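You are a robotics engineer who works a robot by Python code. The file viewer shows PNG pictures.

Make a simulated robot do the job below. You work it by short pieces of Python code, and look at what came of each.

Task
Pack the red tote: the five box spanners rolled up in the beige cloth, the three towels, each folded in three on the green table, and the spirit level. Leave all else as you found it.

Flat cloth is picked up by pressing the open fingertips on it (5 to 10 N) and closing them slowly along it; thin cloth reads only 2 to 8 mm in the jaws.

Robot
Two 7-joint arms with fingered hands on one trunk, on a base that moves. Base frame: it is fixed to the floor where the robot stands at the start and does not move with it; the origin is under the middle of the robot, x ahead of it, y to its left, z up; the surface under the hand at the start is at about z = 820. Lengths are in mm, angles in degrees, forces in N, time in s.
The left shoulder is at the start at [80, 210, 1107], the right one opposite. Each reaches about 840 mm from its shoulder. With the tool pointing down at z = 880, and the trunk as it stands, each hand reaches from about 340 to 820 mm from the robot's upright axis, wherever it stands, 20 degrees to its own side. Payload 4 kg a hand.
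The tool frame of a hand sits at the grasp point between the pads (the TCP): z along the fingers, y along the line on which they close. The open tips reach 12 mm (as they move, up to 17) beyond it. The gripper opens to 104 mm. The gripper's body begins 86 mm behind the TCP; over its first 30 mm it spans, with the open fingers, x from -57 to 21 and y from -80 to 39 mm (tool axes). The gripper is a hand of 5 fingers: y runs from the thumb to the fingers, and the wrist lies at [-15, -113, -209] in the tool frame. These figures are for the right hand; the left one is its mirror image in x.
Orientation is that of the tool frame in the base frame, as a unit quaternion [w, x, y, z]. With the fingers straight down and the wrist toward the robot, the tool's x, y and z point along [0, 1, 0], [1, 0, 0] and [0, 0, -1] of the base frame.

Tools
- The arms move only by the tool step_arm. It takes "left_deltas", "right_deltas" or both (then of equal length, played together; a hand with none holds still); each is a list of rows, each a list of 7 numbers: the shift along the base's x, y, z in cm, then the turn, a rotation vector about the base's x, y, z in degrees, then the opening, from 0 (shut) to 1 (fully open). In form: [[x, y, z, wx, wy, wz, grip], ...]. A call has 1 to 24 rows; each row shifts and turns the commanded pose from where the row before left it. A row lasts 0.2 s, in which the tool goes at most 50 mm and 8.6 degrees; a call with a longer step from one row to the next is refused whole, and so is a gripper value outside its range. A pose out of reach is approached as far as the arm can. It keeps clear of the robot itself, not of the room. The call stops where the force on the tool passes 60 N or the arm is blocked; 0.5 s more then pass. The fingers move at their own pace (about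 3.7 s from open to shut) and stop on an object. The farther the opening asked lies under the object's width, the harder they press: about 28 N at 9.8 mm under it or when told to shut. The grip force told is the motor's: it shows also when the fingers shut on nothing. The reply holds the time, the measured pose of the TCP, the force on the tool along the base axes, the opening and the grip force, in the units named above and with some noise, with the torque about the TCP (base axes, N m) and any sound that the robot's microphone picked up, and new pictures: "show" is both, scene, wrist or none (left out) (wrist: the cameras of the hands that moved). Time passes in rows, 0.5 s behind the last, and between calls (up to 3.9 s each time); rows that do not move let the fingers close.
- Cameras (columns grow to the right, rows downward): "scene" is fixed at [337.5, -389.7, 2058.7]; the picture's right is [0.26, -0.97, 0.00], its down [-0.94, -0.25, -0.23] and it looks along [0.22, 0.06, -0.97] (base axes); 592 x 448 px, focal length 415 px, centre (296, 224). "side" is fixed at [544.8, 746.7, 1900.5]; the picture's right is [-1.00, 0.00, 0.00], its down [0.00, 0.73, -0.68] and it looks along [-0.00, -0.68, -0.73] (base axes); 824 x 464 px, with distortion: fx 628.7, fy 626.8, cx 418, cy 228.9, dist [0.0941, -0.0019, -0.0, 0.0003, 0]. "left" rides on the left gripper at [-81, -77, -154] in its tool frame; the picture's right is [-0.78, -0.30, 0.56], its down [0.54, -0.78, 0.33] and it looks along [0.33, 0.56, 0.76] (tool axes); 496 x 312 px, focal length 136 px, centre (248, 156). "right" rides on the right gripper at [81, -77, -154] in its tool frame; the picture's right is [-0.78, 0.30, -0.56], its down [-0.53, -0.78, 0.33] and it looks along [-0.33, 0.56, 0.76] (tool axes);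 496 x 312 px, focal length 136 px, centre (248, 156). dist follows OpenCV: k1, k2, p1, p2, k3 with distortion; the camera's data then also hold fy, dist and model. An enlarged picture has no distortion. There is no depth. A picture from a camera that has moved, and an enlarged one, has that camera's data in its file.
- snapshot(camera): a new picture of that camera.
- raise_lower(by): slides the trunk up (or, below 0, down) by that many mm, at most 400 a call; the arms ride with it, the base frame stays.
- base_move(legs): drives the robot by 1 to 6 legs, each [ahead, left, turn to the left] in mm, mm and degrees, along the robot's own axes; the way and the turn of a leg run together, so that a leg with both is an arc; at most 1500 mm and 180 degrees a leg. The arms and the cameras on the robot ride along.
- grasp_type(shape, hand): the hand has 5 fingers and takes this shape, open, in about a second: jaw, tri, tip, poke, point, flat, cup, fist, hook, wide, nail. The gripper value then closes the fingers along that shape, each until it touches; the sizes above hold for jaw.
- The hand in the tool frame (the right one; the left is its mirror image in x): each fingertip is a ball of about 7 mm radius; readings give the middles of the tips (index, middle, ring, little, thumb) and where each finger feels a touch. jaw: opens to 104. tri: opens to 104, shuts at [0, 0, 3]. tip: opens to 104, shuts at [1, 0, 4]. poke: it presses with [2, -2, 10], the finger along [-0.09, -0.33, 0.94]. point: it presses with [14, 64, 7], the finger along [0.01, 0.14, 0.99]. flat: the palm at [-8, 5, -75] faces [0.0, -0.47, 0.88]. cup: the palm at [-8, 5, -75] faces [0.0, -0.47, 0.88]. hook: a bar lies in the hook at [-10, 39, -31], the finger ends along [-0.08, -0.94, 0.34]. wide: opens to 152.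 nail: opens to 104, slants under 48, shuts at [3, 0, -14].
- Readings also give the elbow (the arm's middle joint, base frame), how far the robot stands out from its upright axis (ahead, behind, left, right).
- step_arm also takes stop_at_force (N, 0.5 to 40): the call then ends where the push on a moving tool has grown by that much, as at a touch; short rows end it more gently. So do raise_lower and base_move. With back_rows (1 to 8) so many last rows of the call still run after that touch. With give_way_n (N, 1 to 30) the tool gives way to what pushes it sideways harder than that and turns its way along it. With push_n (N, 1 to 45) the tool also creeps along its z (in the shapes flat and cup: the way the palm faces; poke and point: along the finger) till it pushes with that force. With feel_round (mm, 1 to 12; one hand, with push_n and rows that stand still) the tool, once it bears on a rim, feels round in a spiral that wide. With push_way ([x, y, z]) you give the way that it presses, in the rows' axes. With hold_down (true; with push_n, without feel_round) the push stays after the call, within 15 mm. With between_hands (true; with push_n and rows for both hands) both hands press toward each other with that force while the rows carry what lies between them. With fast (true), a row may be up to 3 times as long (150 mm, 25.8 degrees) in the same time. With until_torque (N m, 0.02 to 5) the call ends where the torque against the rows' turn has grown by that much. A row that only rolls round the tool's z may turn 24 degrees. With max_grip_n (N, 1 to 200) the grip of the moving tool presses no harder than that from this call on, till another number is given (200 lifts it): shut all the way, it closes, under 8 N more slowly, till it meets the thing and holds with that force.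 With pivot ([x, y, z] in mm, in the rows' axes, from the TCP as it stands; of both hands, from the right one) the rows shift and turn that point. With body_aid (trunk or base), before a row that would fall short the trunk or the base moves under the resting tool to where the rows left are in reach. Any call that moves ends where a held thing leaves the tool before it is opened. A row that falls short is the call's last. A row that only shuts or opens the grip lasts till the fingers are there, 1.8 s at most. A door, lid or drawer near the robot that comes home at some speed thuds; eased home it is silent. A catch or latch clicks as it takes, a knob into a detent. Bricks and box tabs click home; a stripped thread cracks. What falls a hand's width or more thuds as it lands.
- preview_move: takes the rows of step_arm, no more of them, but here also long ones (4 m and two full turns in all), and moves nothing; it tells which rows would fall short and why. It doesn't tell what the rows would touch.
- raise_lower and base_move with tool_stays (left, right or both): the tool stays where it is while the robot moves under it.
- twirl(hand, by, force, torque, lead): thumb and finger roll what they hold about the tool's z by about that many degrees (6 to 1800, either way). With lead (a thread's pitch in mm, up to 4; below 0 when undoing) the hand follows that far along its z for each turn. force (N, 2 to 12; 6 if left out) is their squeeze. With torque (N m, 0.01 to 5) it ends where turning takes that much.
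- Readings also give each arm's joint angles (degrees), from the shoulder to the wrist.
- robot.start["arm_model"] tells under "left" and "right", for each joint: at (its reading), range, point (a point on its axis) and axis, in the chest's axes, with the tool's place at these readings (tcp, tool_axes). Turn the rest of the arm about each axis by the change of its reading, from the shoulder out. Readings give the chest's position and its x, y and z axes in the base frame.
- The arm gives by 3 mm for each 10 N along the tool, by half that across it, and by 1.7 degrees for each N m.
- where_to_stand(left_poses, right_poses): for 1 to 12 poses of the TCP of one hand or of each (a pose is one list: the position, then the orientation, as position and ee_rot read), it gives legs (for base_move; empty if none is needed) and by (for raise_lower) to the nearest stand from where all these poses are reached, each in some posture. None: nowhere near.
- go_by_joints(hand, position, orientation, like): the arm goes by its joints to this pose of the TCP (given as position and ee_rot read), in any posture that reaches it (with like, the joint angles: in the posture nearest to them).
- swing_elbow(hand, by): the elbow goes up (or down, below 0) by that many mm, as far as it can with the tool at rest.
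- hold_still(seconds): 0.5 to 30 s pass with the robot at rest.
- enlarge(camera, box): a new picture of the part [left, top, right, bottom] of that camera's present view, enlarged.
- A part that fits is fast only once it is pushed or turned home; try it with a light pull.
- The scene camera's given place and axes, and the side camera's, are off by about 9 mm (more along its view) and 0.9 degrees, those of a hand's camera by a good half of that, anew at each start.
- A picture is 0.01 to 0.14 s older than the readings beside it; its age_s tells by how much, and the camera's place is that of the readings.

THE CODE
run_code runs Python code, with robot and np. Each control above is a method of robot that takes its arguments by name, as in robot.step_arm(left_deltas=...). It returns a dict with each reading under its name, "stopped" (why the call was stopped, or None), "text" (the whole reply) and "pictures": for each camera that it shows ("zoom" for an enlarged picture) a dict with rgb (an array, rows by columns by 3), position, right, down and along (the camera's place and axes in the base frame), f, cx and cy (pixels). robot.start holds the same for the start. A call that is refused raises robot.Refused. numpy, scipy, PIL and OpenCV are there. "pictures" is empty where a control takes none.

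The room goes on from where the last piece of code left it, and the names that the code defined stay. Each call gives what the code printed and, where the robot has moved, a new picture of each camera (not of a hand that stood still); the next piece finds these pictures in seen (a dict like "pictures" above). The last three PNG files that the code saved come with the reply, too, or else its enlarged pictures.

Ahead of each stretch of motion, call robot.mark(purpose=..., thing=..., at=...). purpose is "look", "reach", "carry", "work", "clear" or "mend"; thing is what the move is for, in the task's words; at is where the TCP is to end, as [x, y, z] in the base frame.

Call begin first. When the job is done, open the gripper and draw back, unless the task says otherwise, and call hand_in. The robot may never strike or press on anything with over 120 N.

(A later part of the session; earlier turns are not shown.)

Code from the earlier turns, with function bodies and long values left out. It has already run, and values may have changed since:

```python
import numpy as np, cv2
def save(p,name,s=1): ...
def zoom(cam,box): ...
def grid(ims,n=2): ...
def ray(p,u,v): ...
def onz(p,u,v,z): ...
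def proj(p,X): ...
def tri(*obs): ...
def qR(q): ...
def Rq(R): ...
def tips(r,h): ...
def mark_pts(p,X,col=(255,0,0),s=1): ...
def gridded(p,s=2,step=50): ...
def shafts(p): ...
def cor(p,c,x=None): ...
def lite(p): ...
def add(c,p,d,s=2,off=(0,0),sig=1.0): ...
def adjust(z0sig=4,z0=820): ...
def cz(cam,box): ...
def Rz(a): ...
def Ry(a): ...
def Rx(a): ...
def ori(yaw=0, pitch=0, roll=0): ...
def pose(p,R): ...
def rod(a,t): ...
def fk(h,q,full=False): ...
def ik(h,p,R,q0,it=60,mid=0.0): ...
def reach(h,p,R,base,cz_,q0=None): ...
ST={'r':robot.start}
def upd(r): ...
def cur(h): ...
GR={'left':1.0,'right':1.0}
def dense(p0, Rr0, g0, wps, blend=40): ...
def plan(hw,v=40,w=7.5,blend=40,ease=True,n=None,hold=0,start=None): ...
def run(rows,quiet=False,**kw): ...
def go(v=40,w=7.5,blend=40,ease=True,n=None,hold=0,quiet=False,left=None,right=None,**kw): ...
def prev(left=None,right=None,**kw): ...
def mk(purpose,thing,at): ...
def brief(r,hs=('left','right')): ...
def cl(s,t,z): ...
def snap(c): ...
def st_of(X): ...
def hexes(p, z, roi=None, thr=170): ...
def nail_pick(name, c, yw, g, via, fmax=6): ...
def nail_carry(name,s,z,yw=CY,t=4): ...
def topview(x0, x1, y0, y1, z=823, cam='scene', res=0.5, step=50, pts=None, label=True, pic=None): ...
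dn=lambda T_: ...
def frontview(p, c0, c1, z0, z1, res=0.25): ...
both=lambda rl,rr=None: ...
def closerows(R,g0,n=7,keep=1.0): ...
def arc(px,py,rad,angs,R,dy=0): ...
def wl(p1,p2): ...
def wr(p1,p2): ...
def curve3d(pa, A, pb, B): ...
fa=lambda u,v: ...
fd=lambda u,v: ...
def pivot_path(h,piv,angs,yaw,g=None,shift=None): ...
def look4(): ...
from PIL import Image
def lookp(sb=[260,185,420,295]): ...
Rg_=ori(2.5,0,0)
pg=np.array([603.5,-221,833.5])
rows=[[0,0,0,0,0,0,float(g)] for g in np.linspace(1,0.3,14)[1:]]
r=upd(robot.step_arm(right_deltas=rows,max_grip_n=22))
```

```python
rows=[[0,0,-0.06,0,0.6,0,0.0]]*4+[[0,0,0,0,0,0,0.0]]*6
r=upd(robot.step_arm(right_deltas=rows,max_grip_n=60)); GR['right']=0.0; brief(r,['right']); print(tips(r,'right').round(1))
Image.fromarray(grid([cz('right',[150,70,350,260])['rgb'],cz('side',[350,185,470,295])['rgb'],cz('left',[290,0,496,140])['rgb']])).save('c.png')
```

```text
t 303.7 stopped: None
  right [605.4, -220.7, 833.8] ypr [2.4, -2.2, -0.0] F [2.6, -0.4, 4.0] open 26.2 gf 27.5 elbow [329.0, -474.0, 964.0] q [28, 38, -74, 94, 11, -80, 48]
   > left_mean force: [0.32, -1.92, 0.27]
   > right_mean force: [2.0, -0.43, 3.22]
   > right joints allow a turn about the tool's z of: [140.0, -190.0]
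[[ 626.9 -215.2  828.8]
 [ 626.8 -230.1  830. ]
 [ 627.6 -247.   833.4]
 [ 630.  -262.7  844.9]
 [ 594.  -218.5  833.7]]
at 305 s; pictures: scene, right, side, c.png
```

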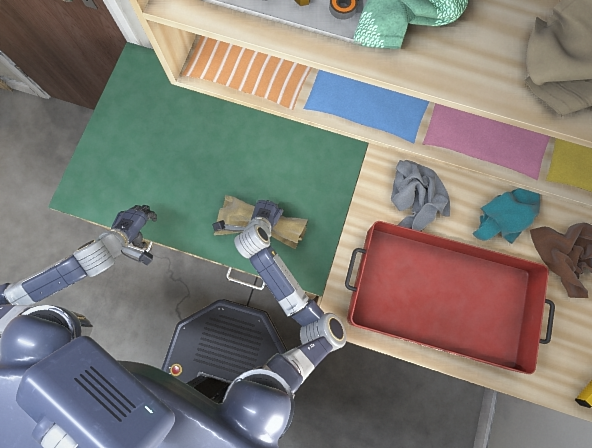

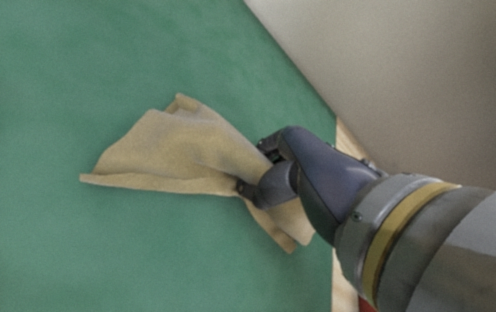

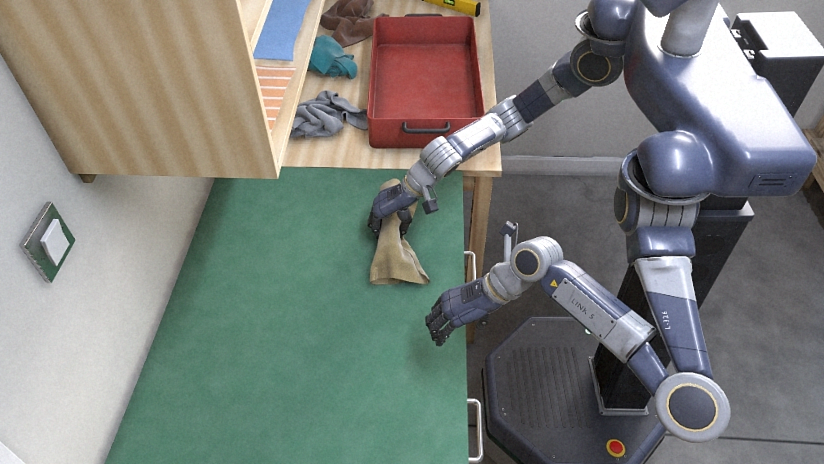

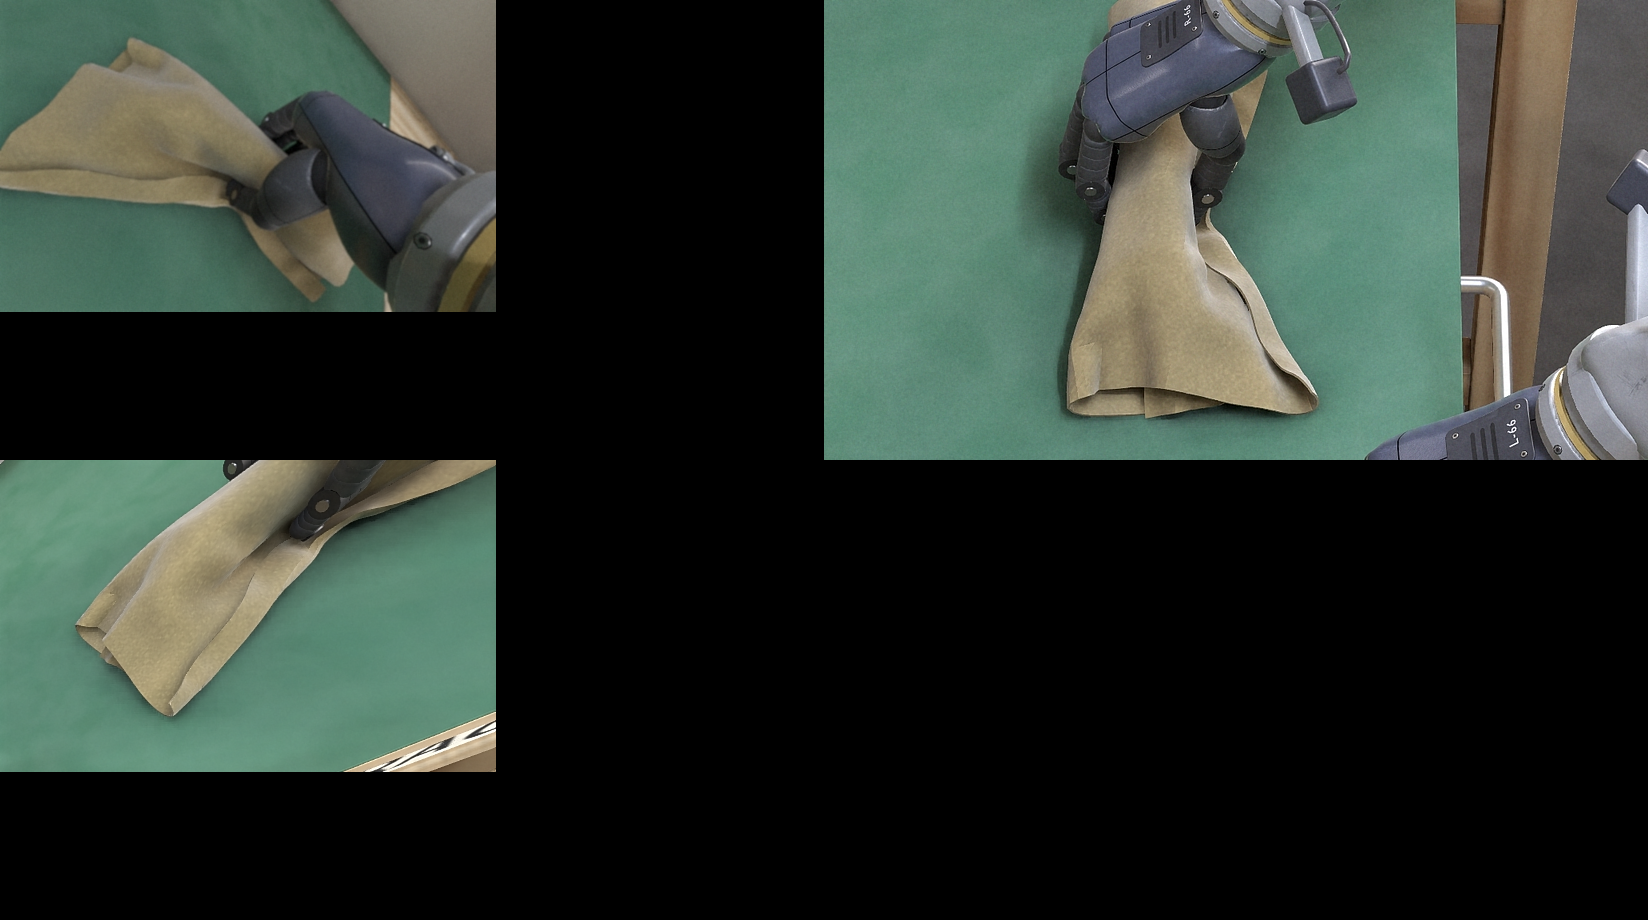

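```python
mk('carry','box spanners rolled in the beige cloth',[590,-700,836])
go(right=[([605.4,-221,880],ori(2,-1,0),0.0)],v=9,hold=2)
r=ST['r']; print(r['right_ft_torque'], tips(r,'right').round(1))
Image.fromarray(grid([cz('right',[150,70,370,290])['rgb'],cz('side',[350,160,470,295])['rgb'],cz('left',[290,0,496,140])['rgb'],topview(480,720,-400,-50,z=885,res=0.5)])).save('c.png')
```

```text
t 306.7 stopped: None
  right [604.3, -220.8, 876.7] ypr [1.8, -1.2, -0.2] F [-0.3, -0.2, -8.1] open 22.1 gf 28.3 elbow [347.0, -477.0, 977.0] q [26, 42, -71, 99, 14, -87, 50]
   > left_mean force: [1.0, -2.35, 1.81]
   > right_mean force: [-0.18, 0.23, -7.31]
   > right joints allow a turn about the tool's z of: [50.0, -200.0]
[0.0, -0.3, 0.04] [[ 626.  -215.5  872. ]
 [ 622.2 -231.1  873.9]
 [ 621.2 -248.3  876.2]
 [ 623.8 -262.   888.9]
 [ 592.1 -216.3  876.1]]
at 307 s; pictures: scene, right, side, c.png
```

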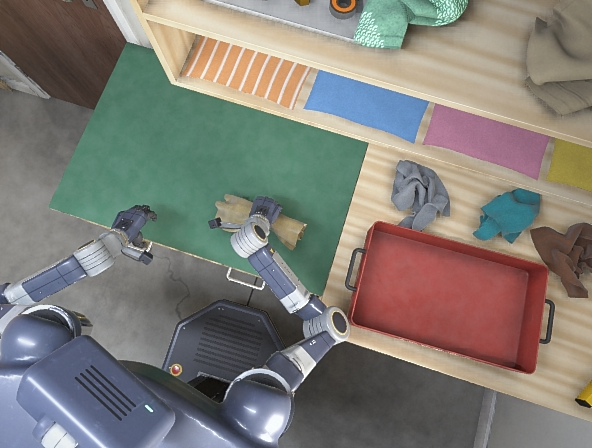

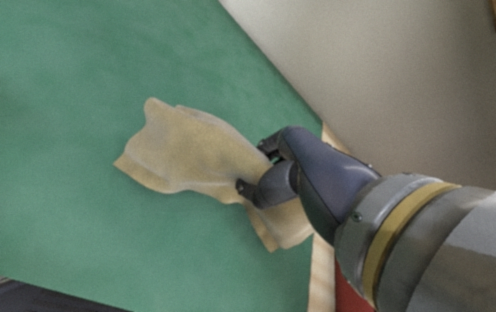

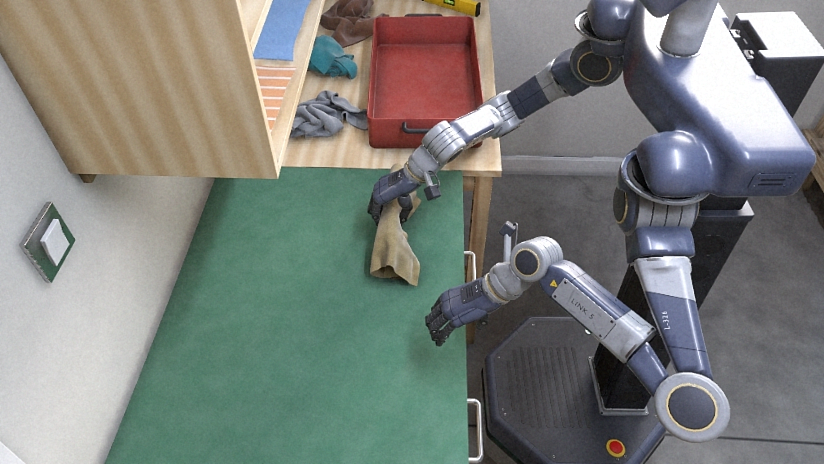

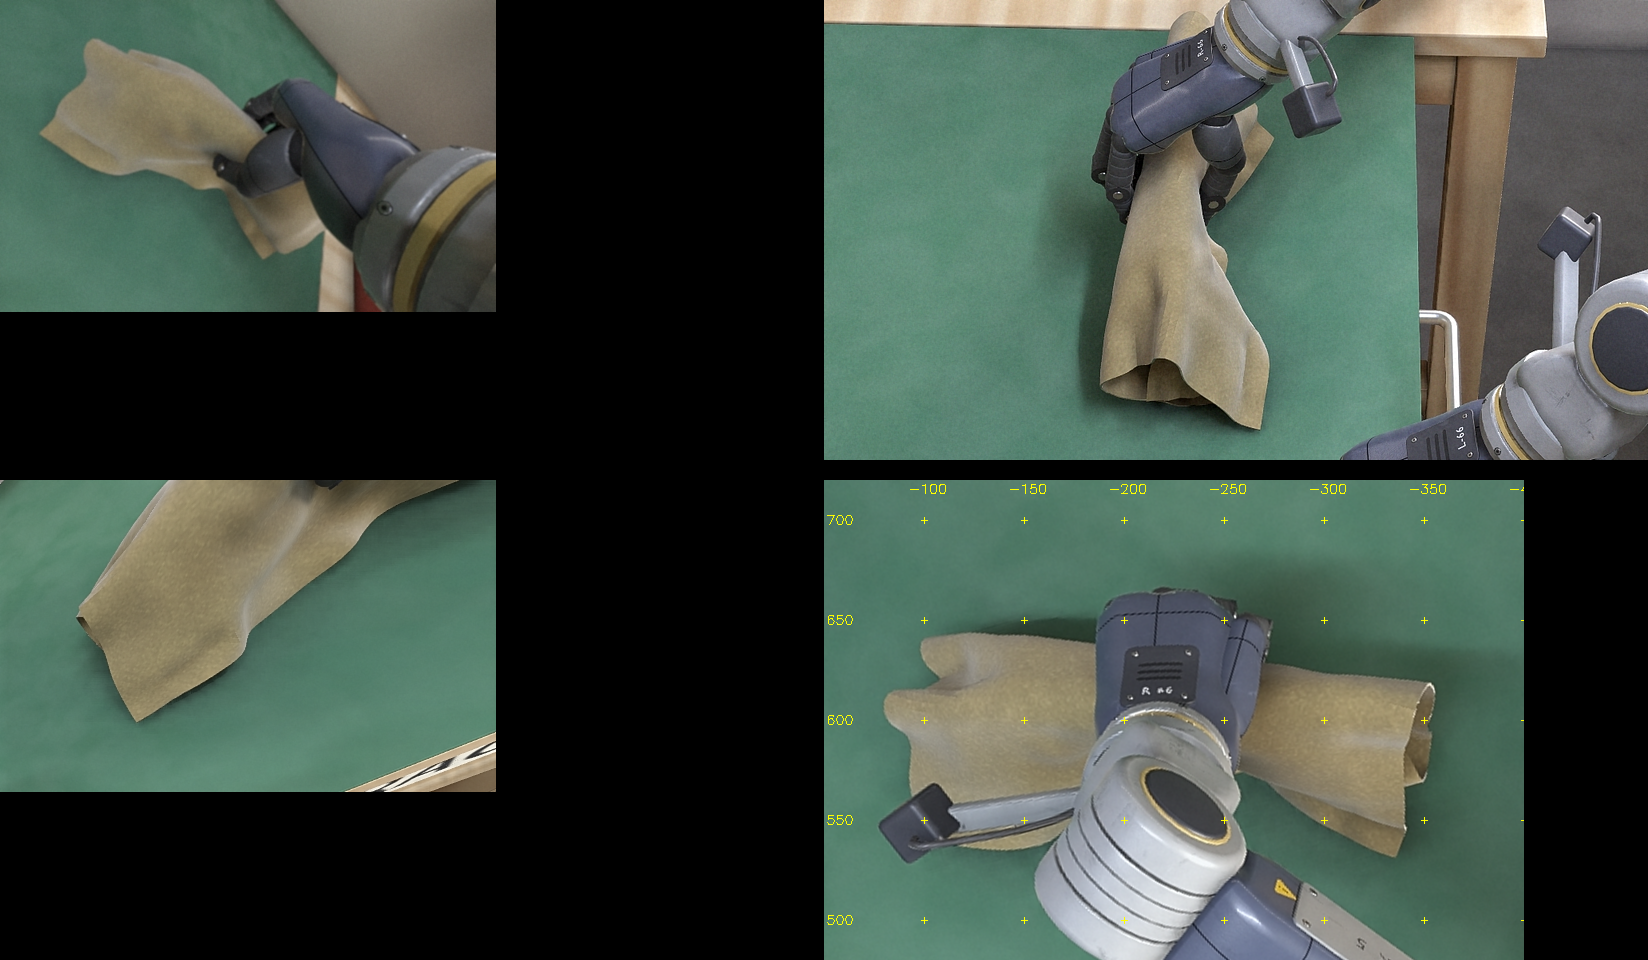

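```python
PA=cz('side',[350,155,440,295]); PB=cz('scene',[205,180,320,260]); PC=snap('left')
Image.fromarray(gridded(PA,2)).save('a.png') if isinstance(gridded(PA,2),np.ndarray) else gridded(PA,2).save('a.png')
g=gridded(PB,2); (Image.fromarray(g) if isinstance(g,np.ndarray) else g).save('b.png')
Image.fromarray(grid([cz('left',[250,0,496,150])['rgb'],cz('right',[90,70,250,220])['rgb'],cz('right',[230,170,350,280])['rgb']])).save('c.png')
```

```text
at 307 s; pictures: a.png, b.png, c.png
```

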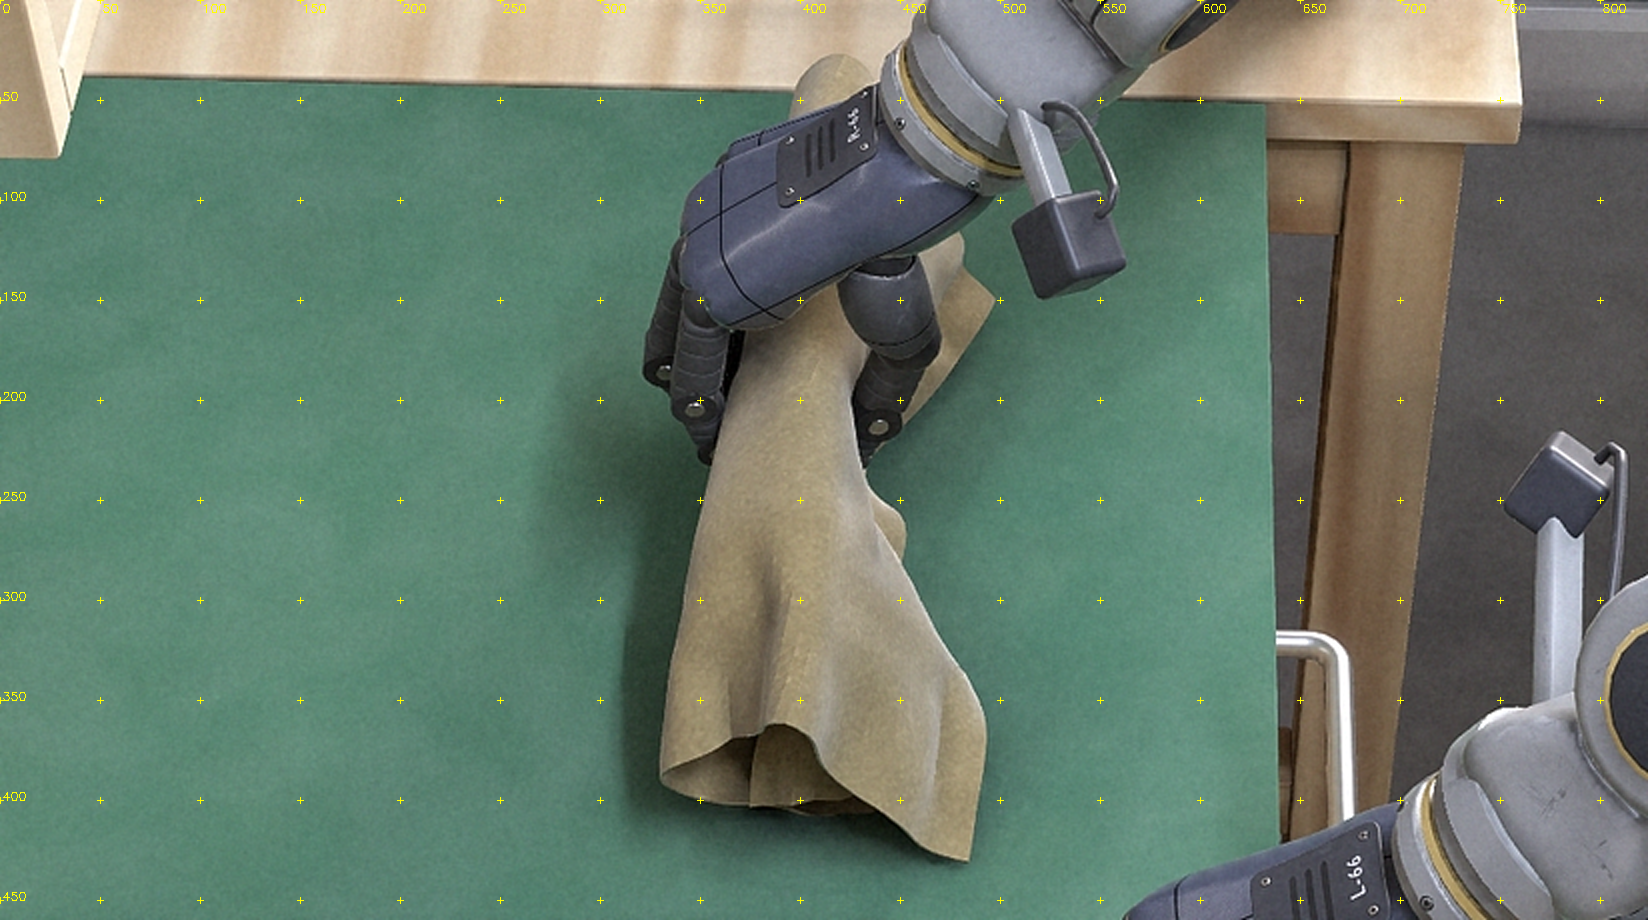

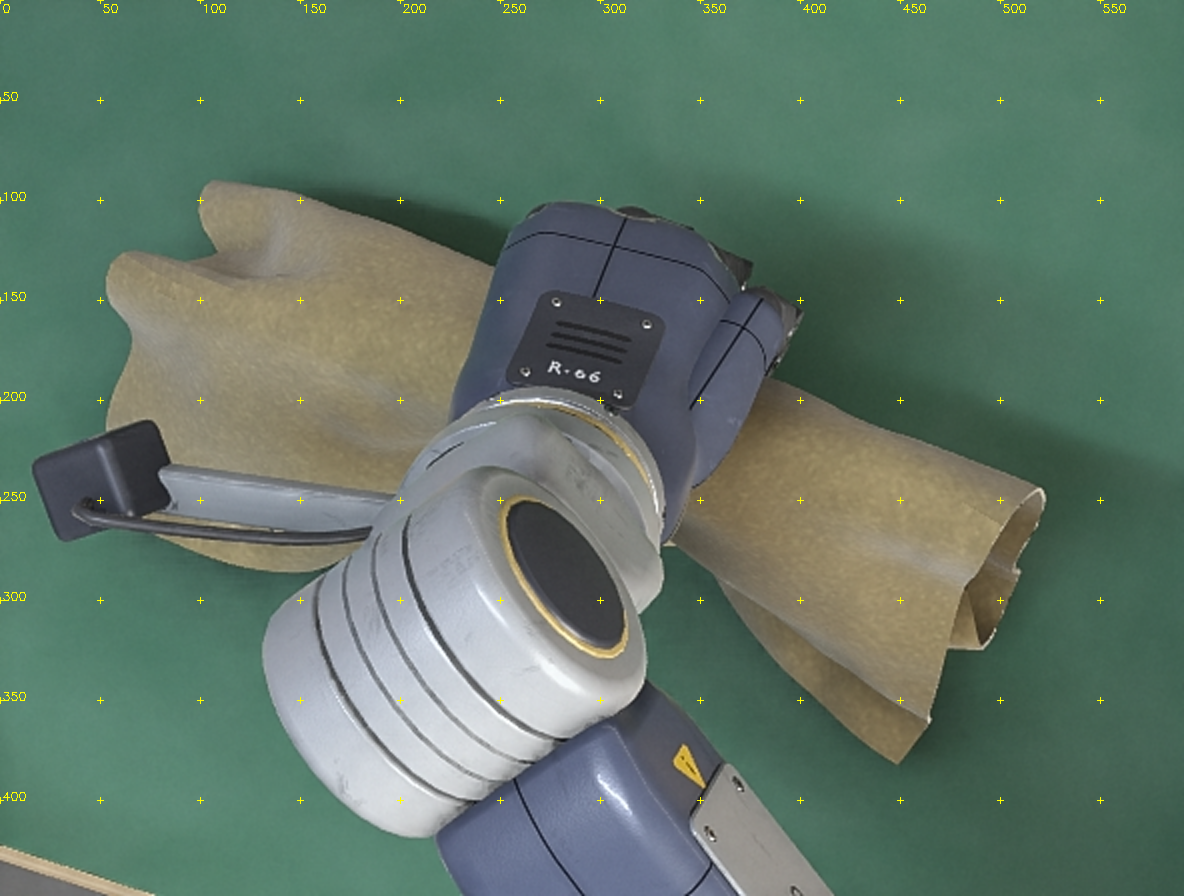

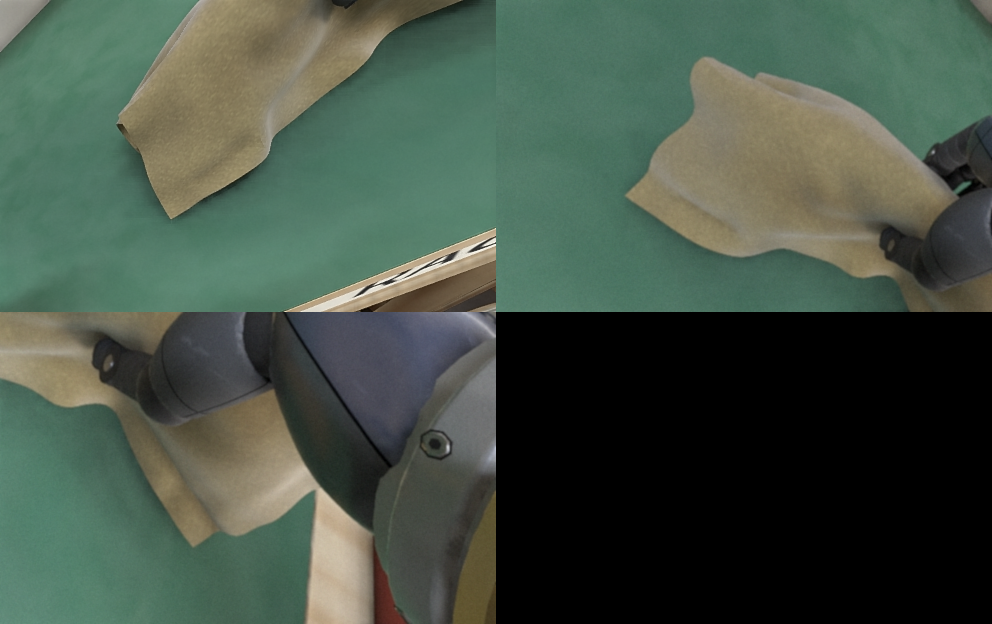

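```python
for nm,a,b in [('left top',(392,362),(58,132)),('left front',(331,388),(103,93)),('right top',(418,28),(505,258)),('right flap corner',(497,150),(450,381)),('right flap fold',(480,120),(464,359))]:
    print(nm,tri((PA,*a),(PB,*b)))
```

```text
left top (array([607.9, -83.1, 892.5]), [0.1, 0.1])
left front (array([647.7, -91.3, 855.4]), [1.2, 1.2])
right top (array([ 596.3, -348.4,  937.5]), [0.1, 0.1])
right flap corner (array([ 540.8, -333.4,  831.7]), [0.4, 0.4])
right flap fold (array([ 552.2, -338.9,  856.6]), [0.7, 0.7])
at 307 s; pictures: none, as the robot has not moved
```

```python
Rt=ori(4,0,7)
W=[([604,-228,1005],ori(2,0,7),0.0),([565,-690,1012],Rt,0.0),([562,-692,895],Rt,0.0)]
prev(right=W+[([480,-692,838],ori(4,0,2),0.0)])
go(right=W,v=32,blend=45,hold=1)
r=ST['r']
PA=cz('side',[360,60,490,160]); 
Image.fromarray(grid([cz('right',[100,50,370,290])['rgb'],PA['rgb'],topview(360,700,-900,-500,z=900,res=0.6)])).save('c.png')
```

```text
21 rows: every row is in reach
right fingertips at the last pose, as now bent (base frame): [[502.0, -686.0, 835.0], [499.0, -702.0, 835.0], [498.0, -720.0, 838.0], [501.0, -734.0, 850.0], [468.0, -690.0, 838.0]]
t 312.5 stopped: None
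  right [562.8, -692.6, 896.5] ypr [3.8, -0.2, 7.2] F [-0.3, -0.1, -6.1] open 22.0 gf 28.3 elbow [220.0, -583.0, 993.0] q [76, 48, -40, 70, 58, -83, -35]
   > right joints allow a turn about the tool's z of: [120.0, -70.0]
at 313 s; pictures: scene, right, side, c.png
```

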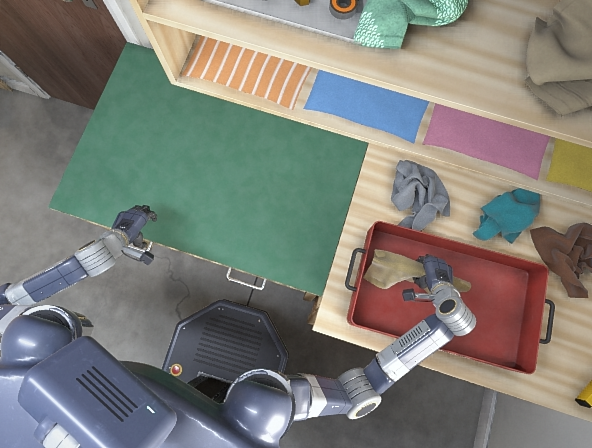

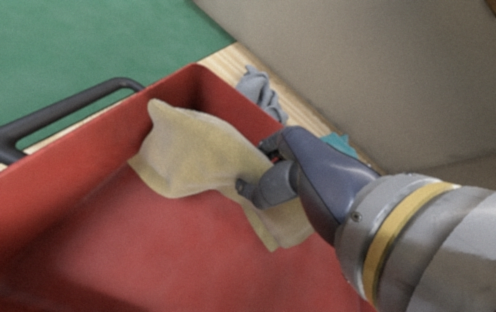

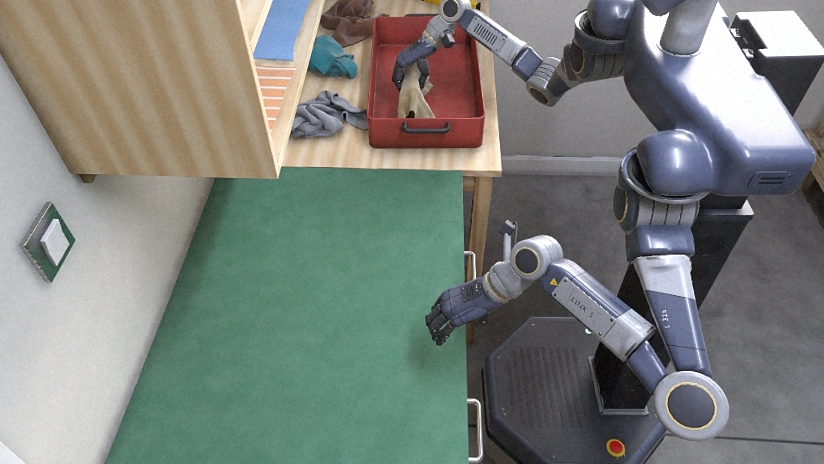

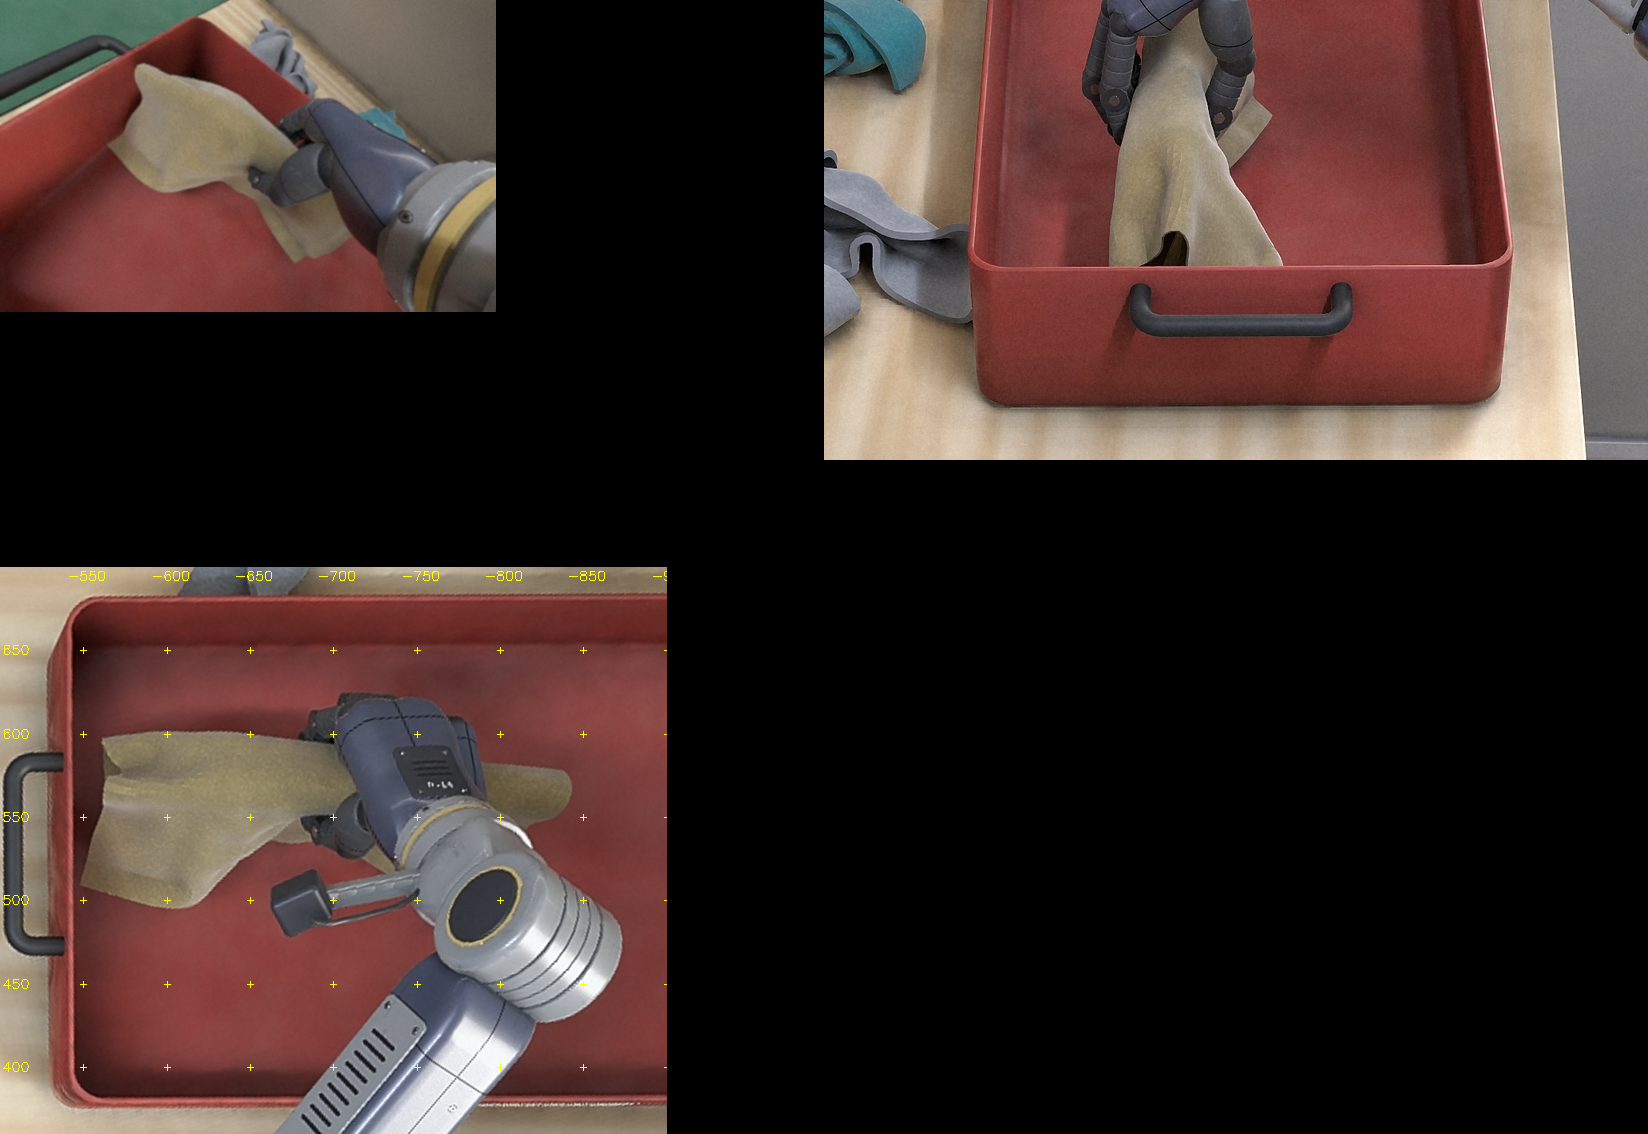

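```python
mk('carry','box spanners rolled in the beige cloth',[482,-692,838])
go(right=[([588,-692,908],ori(4,26,6),0.0)],v=12,w=5,quiet=True)
go(right=[([572,-692,880],ori(4,26,6),0.0),([548,-692,864],ori(4,21,5),0.0)],v=9,w=4,blend=10)
Image.fromarray(grid([cz('right',[60,40,370,290])['rgb'],cz('side',[360,60,490,160])['rgb'],topview(360,700,-900,-500,z=860,res=0.6)])).save('c.png')
```

```text
t 317.0 stopped: None
  right [547.7, -690.9, 863.8] ypr [4.2, 21.0, 4.7] F [1.8, -0.9, -5.9] open 21.6 gf 27.8 elbow [183.0, -513.0, 938.0] q [84, 31, -33, 76, 68, -72, -58]
   > right joints allow a turn about the tool's z of: [160.0, -120.0]
at 317 s; pictures: scene, right, side, c.png
```

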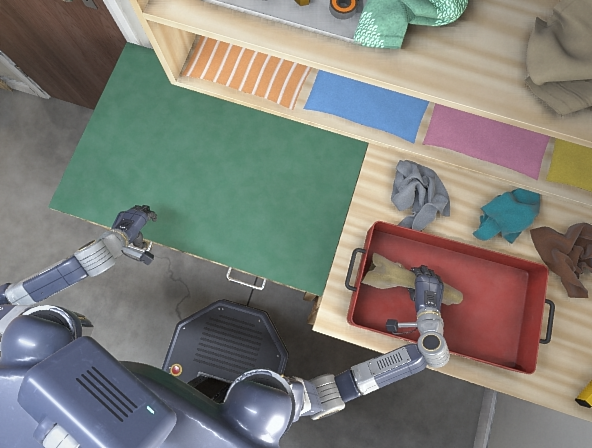

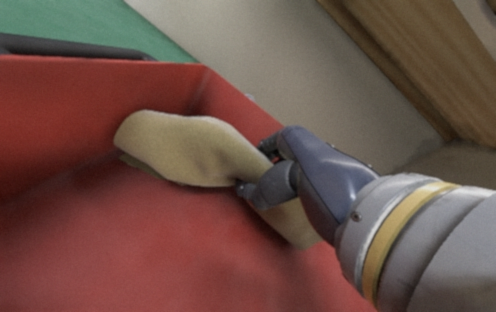

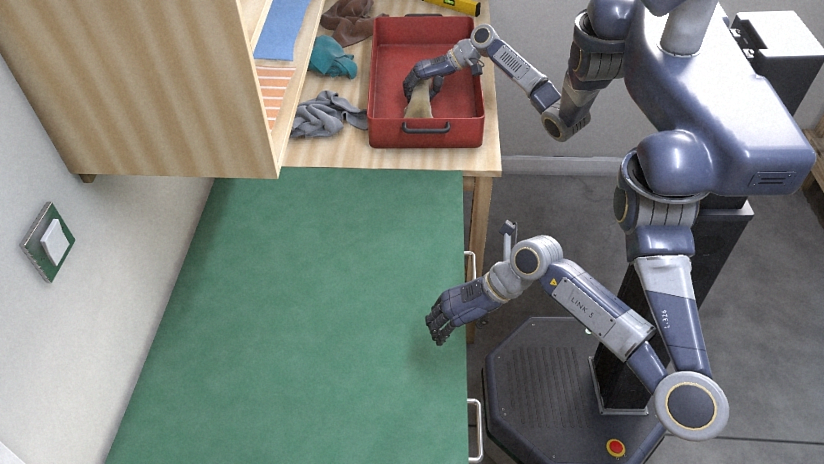

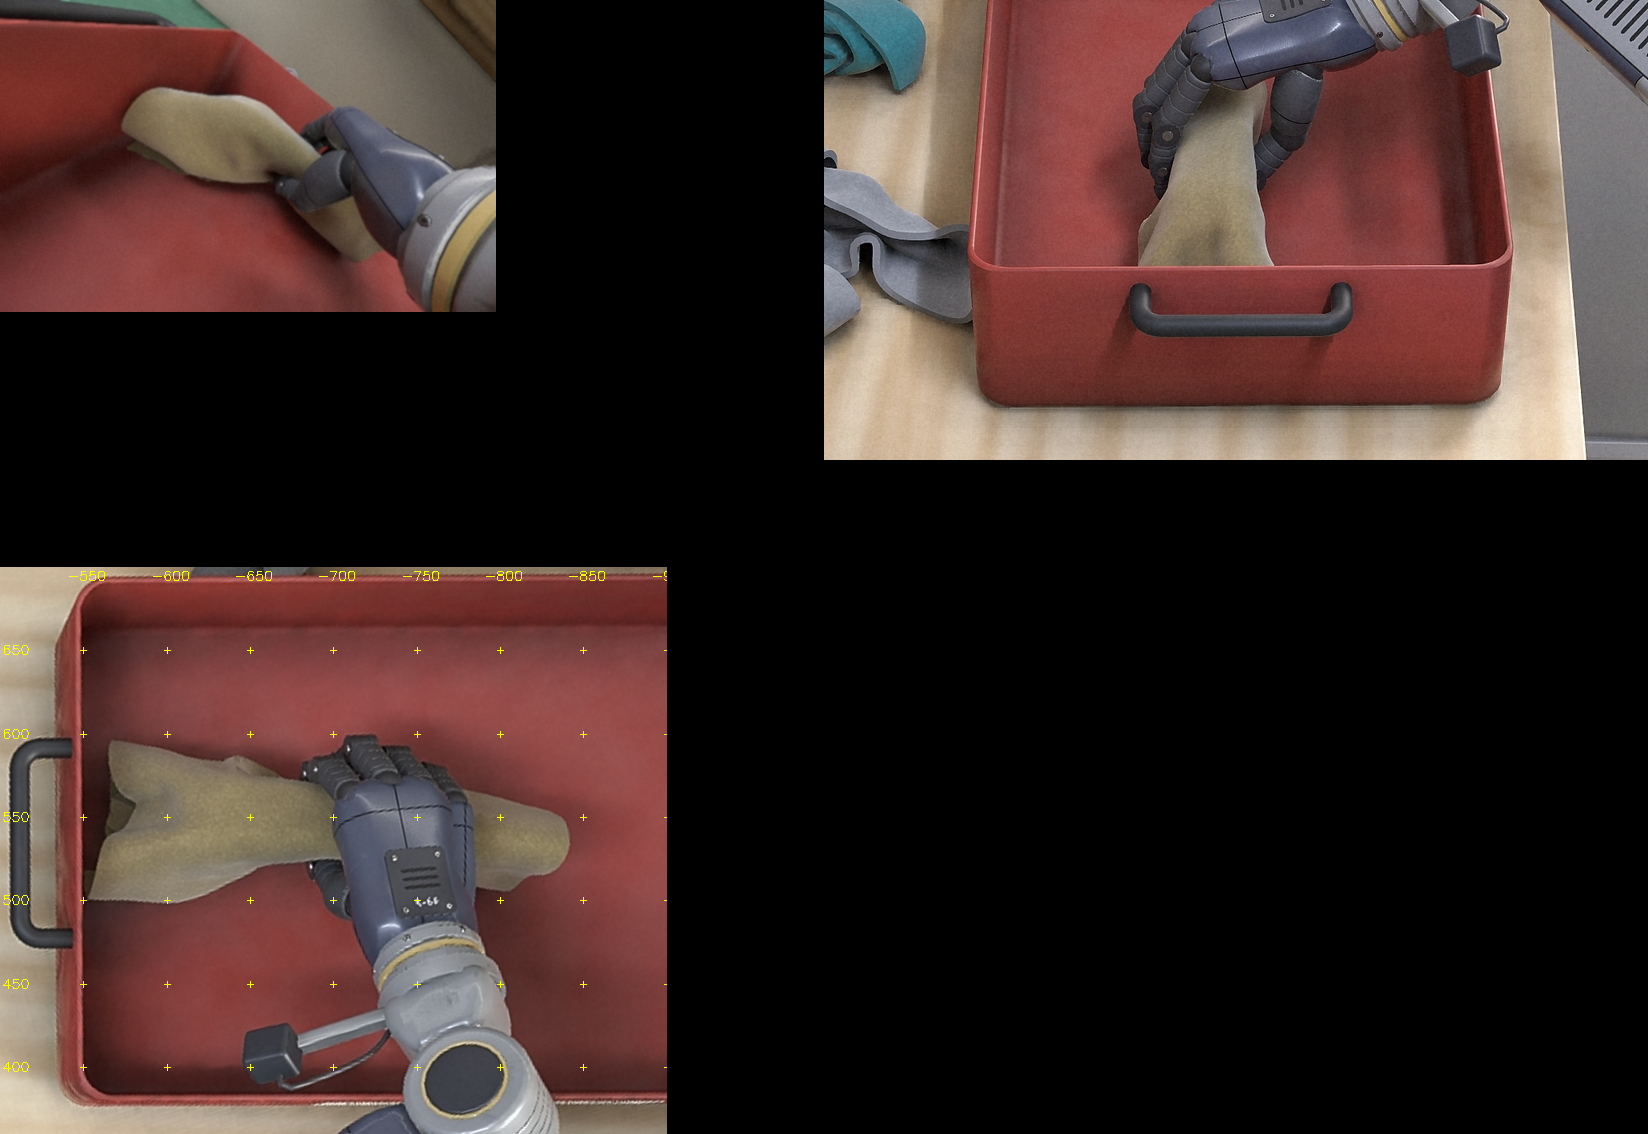

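```python
go(right=[([518,-697,852],ori(4,12,4),0.0),([484,-699,844],ori(4,3,2),0.0)],v=9,w=3,blend=10,stop_at_force=14)
r=upd(robot.step_arm(right_deltas=[[-0.05,0,-0.2,0,0,0,0.0]]*3+[[0,0,0,0,0,0,0.0]]*2,stop_at_force=9)); brief(r,['right']); print(tips(r,'right').round(1))
Image.fromarray(grid([cz('right',[60,40,370,290])['rgb'],cz('side',[360,60,490,160])['rgb'],topview(360,700,-900,-500,z=850,res=0.6)])).save('c.png')
```

```text
t 320.4 stopped: None
  right [484.3, -699.2, 844.3] ypr [3.9, 3.2, 2.2] F [0.2, -1.9, -5.7] open 20.5 gf 27.9 elbow [171.0, -520.0, 942.0] q [89, 32, -38, 81, 53, -83, -50]
   > right joints allow a turn about the tool's z of: [140.0, -130.0]
t 321.9 stopped: None
  right [482.9, -698.9, 840.1] ypr [4.0, 3.2, 2.1] F [2.5, -1.0, -0.2] open 20.6 gf 28.2 elbow [171.0, -517.0, 941.0] q [89, 32, -38, 81, 53, -82, -51]
   > left_mean force: [0.36, -0.87, -0.66]
   > right_mean force: [2.32, -1.09, -0.49]
   > right joints allow a turn about the tool's z of: [140.0, -130.0]
[[ 503.7 -692.   837.3]
 [ 501.3 -709.2  837.7]
 [ 499.2 -725.1  840. ]
 [ 502.3 -739.7  852.7]
 [ 469.8 -694.6  838.9]]
at 322 s; pictures: scene, right, side, c.png
```

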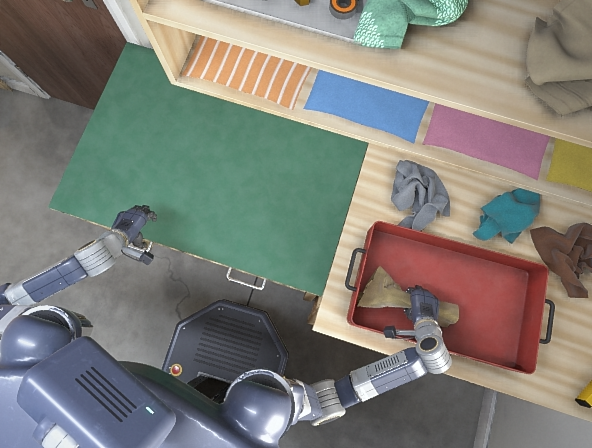

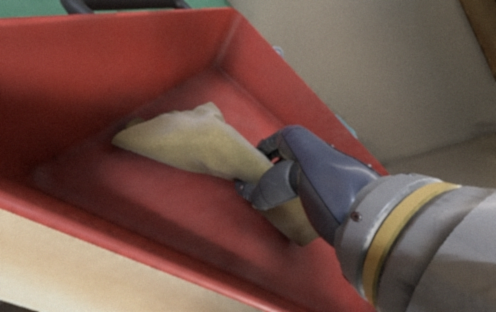

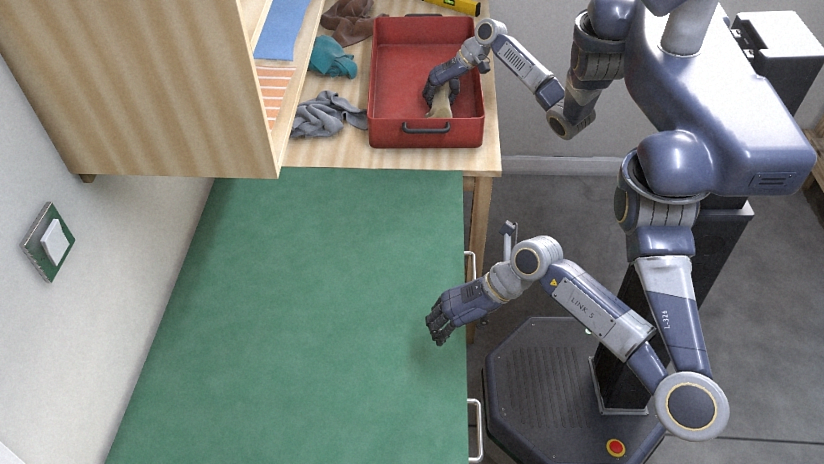

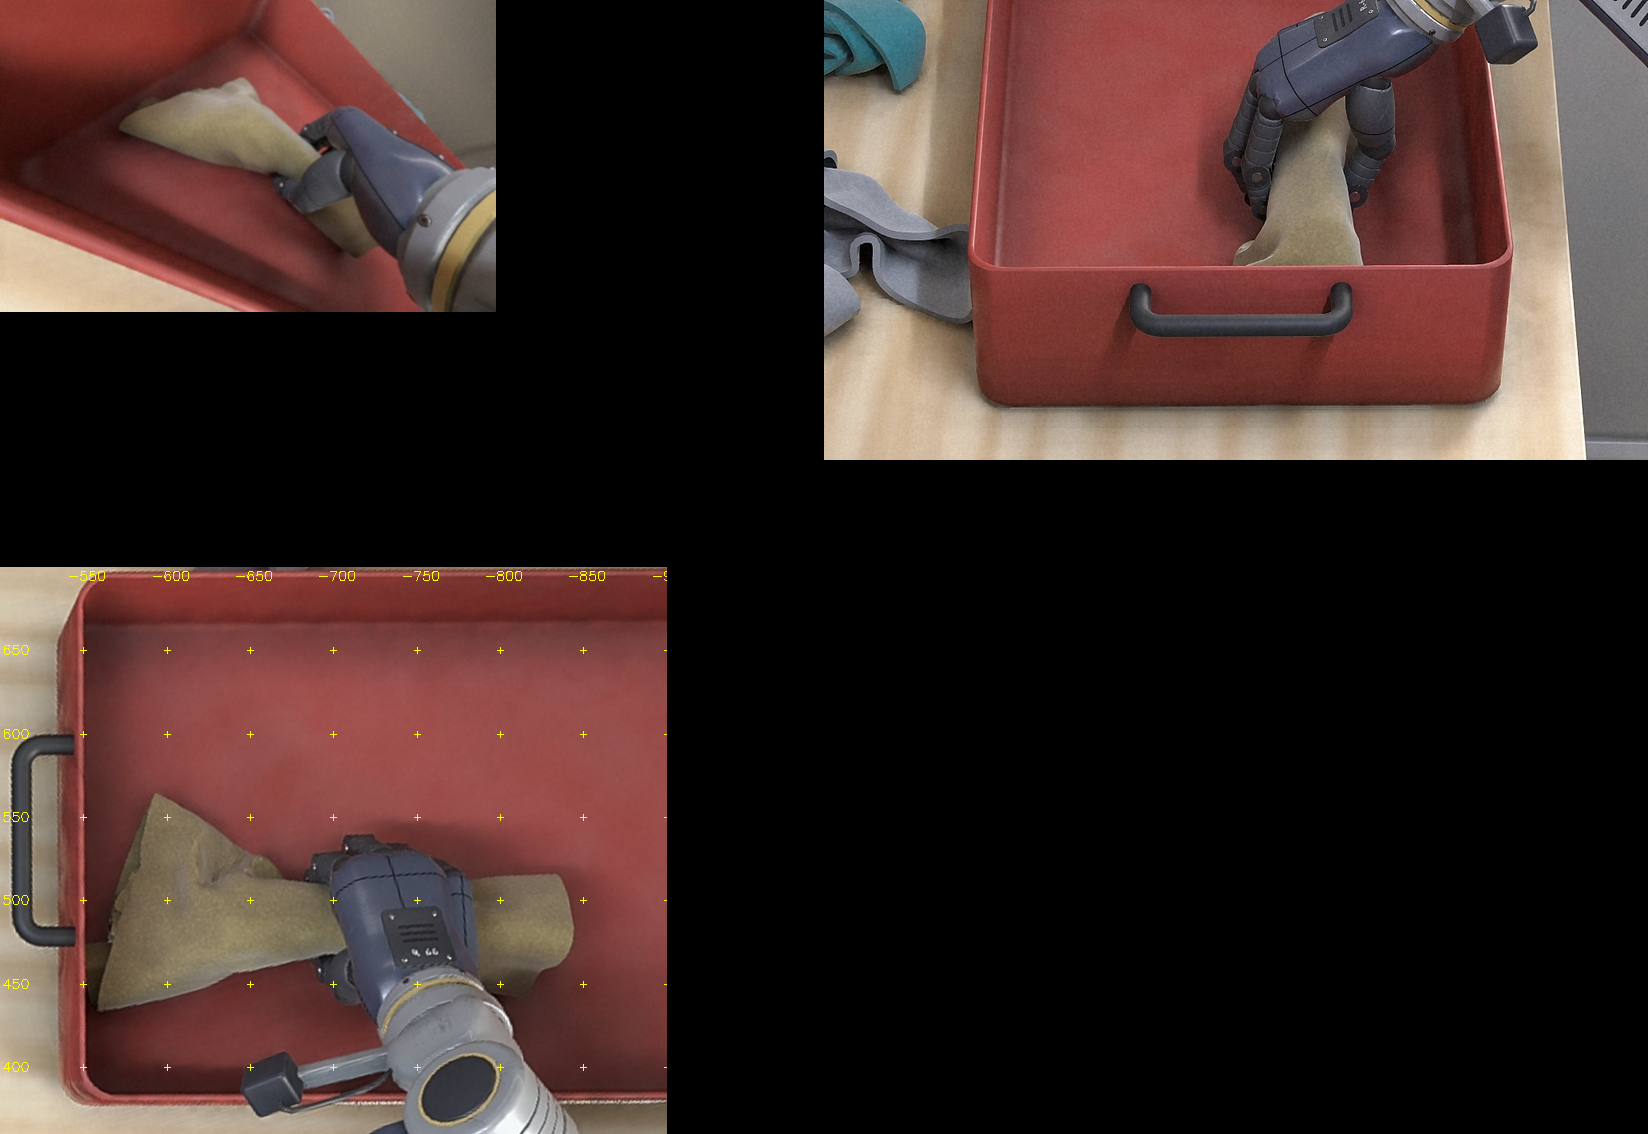

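```python
mk('clear','box spanners rolled in the beige cloth',[490,-690,985])
rows=[[0,0,0.02,0,0.15,0,float(g)] for g in np.linspace(0.25,0.95,14)]
r=upd(robot.step_arm(right_deltas=rows+[[0,0,0,0,0,0,0.95]])); GR['right']=0.95; brief(r,['right'])
Image.fromarray(grid([cz('right',[60,40,370,290])['rgb'],cz('side',[360,60,490,160])['rgb'],topview(360,700,-900,-500,z=850,res=0.6)])).save('c.png')
```

```text
t 326.3 stopped: None
  right [483.1, -699.5, 841.0] ypr [4.0, 1.2, 1.7] F [0.5, -0.7, -1.6] open 95.8 gf 0.1 elbow [173.0, -523.0, 944.0] q [88, 33, -38, 81, 51, -83, -49]
   > right joints allow a turn about the tool's z of: [140.0, -130.0]
at 326 s; pictures: scene, right, side, c.png
```

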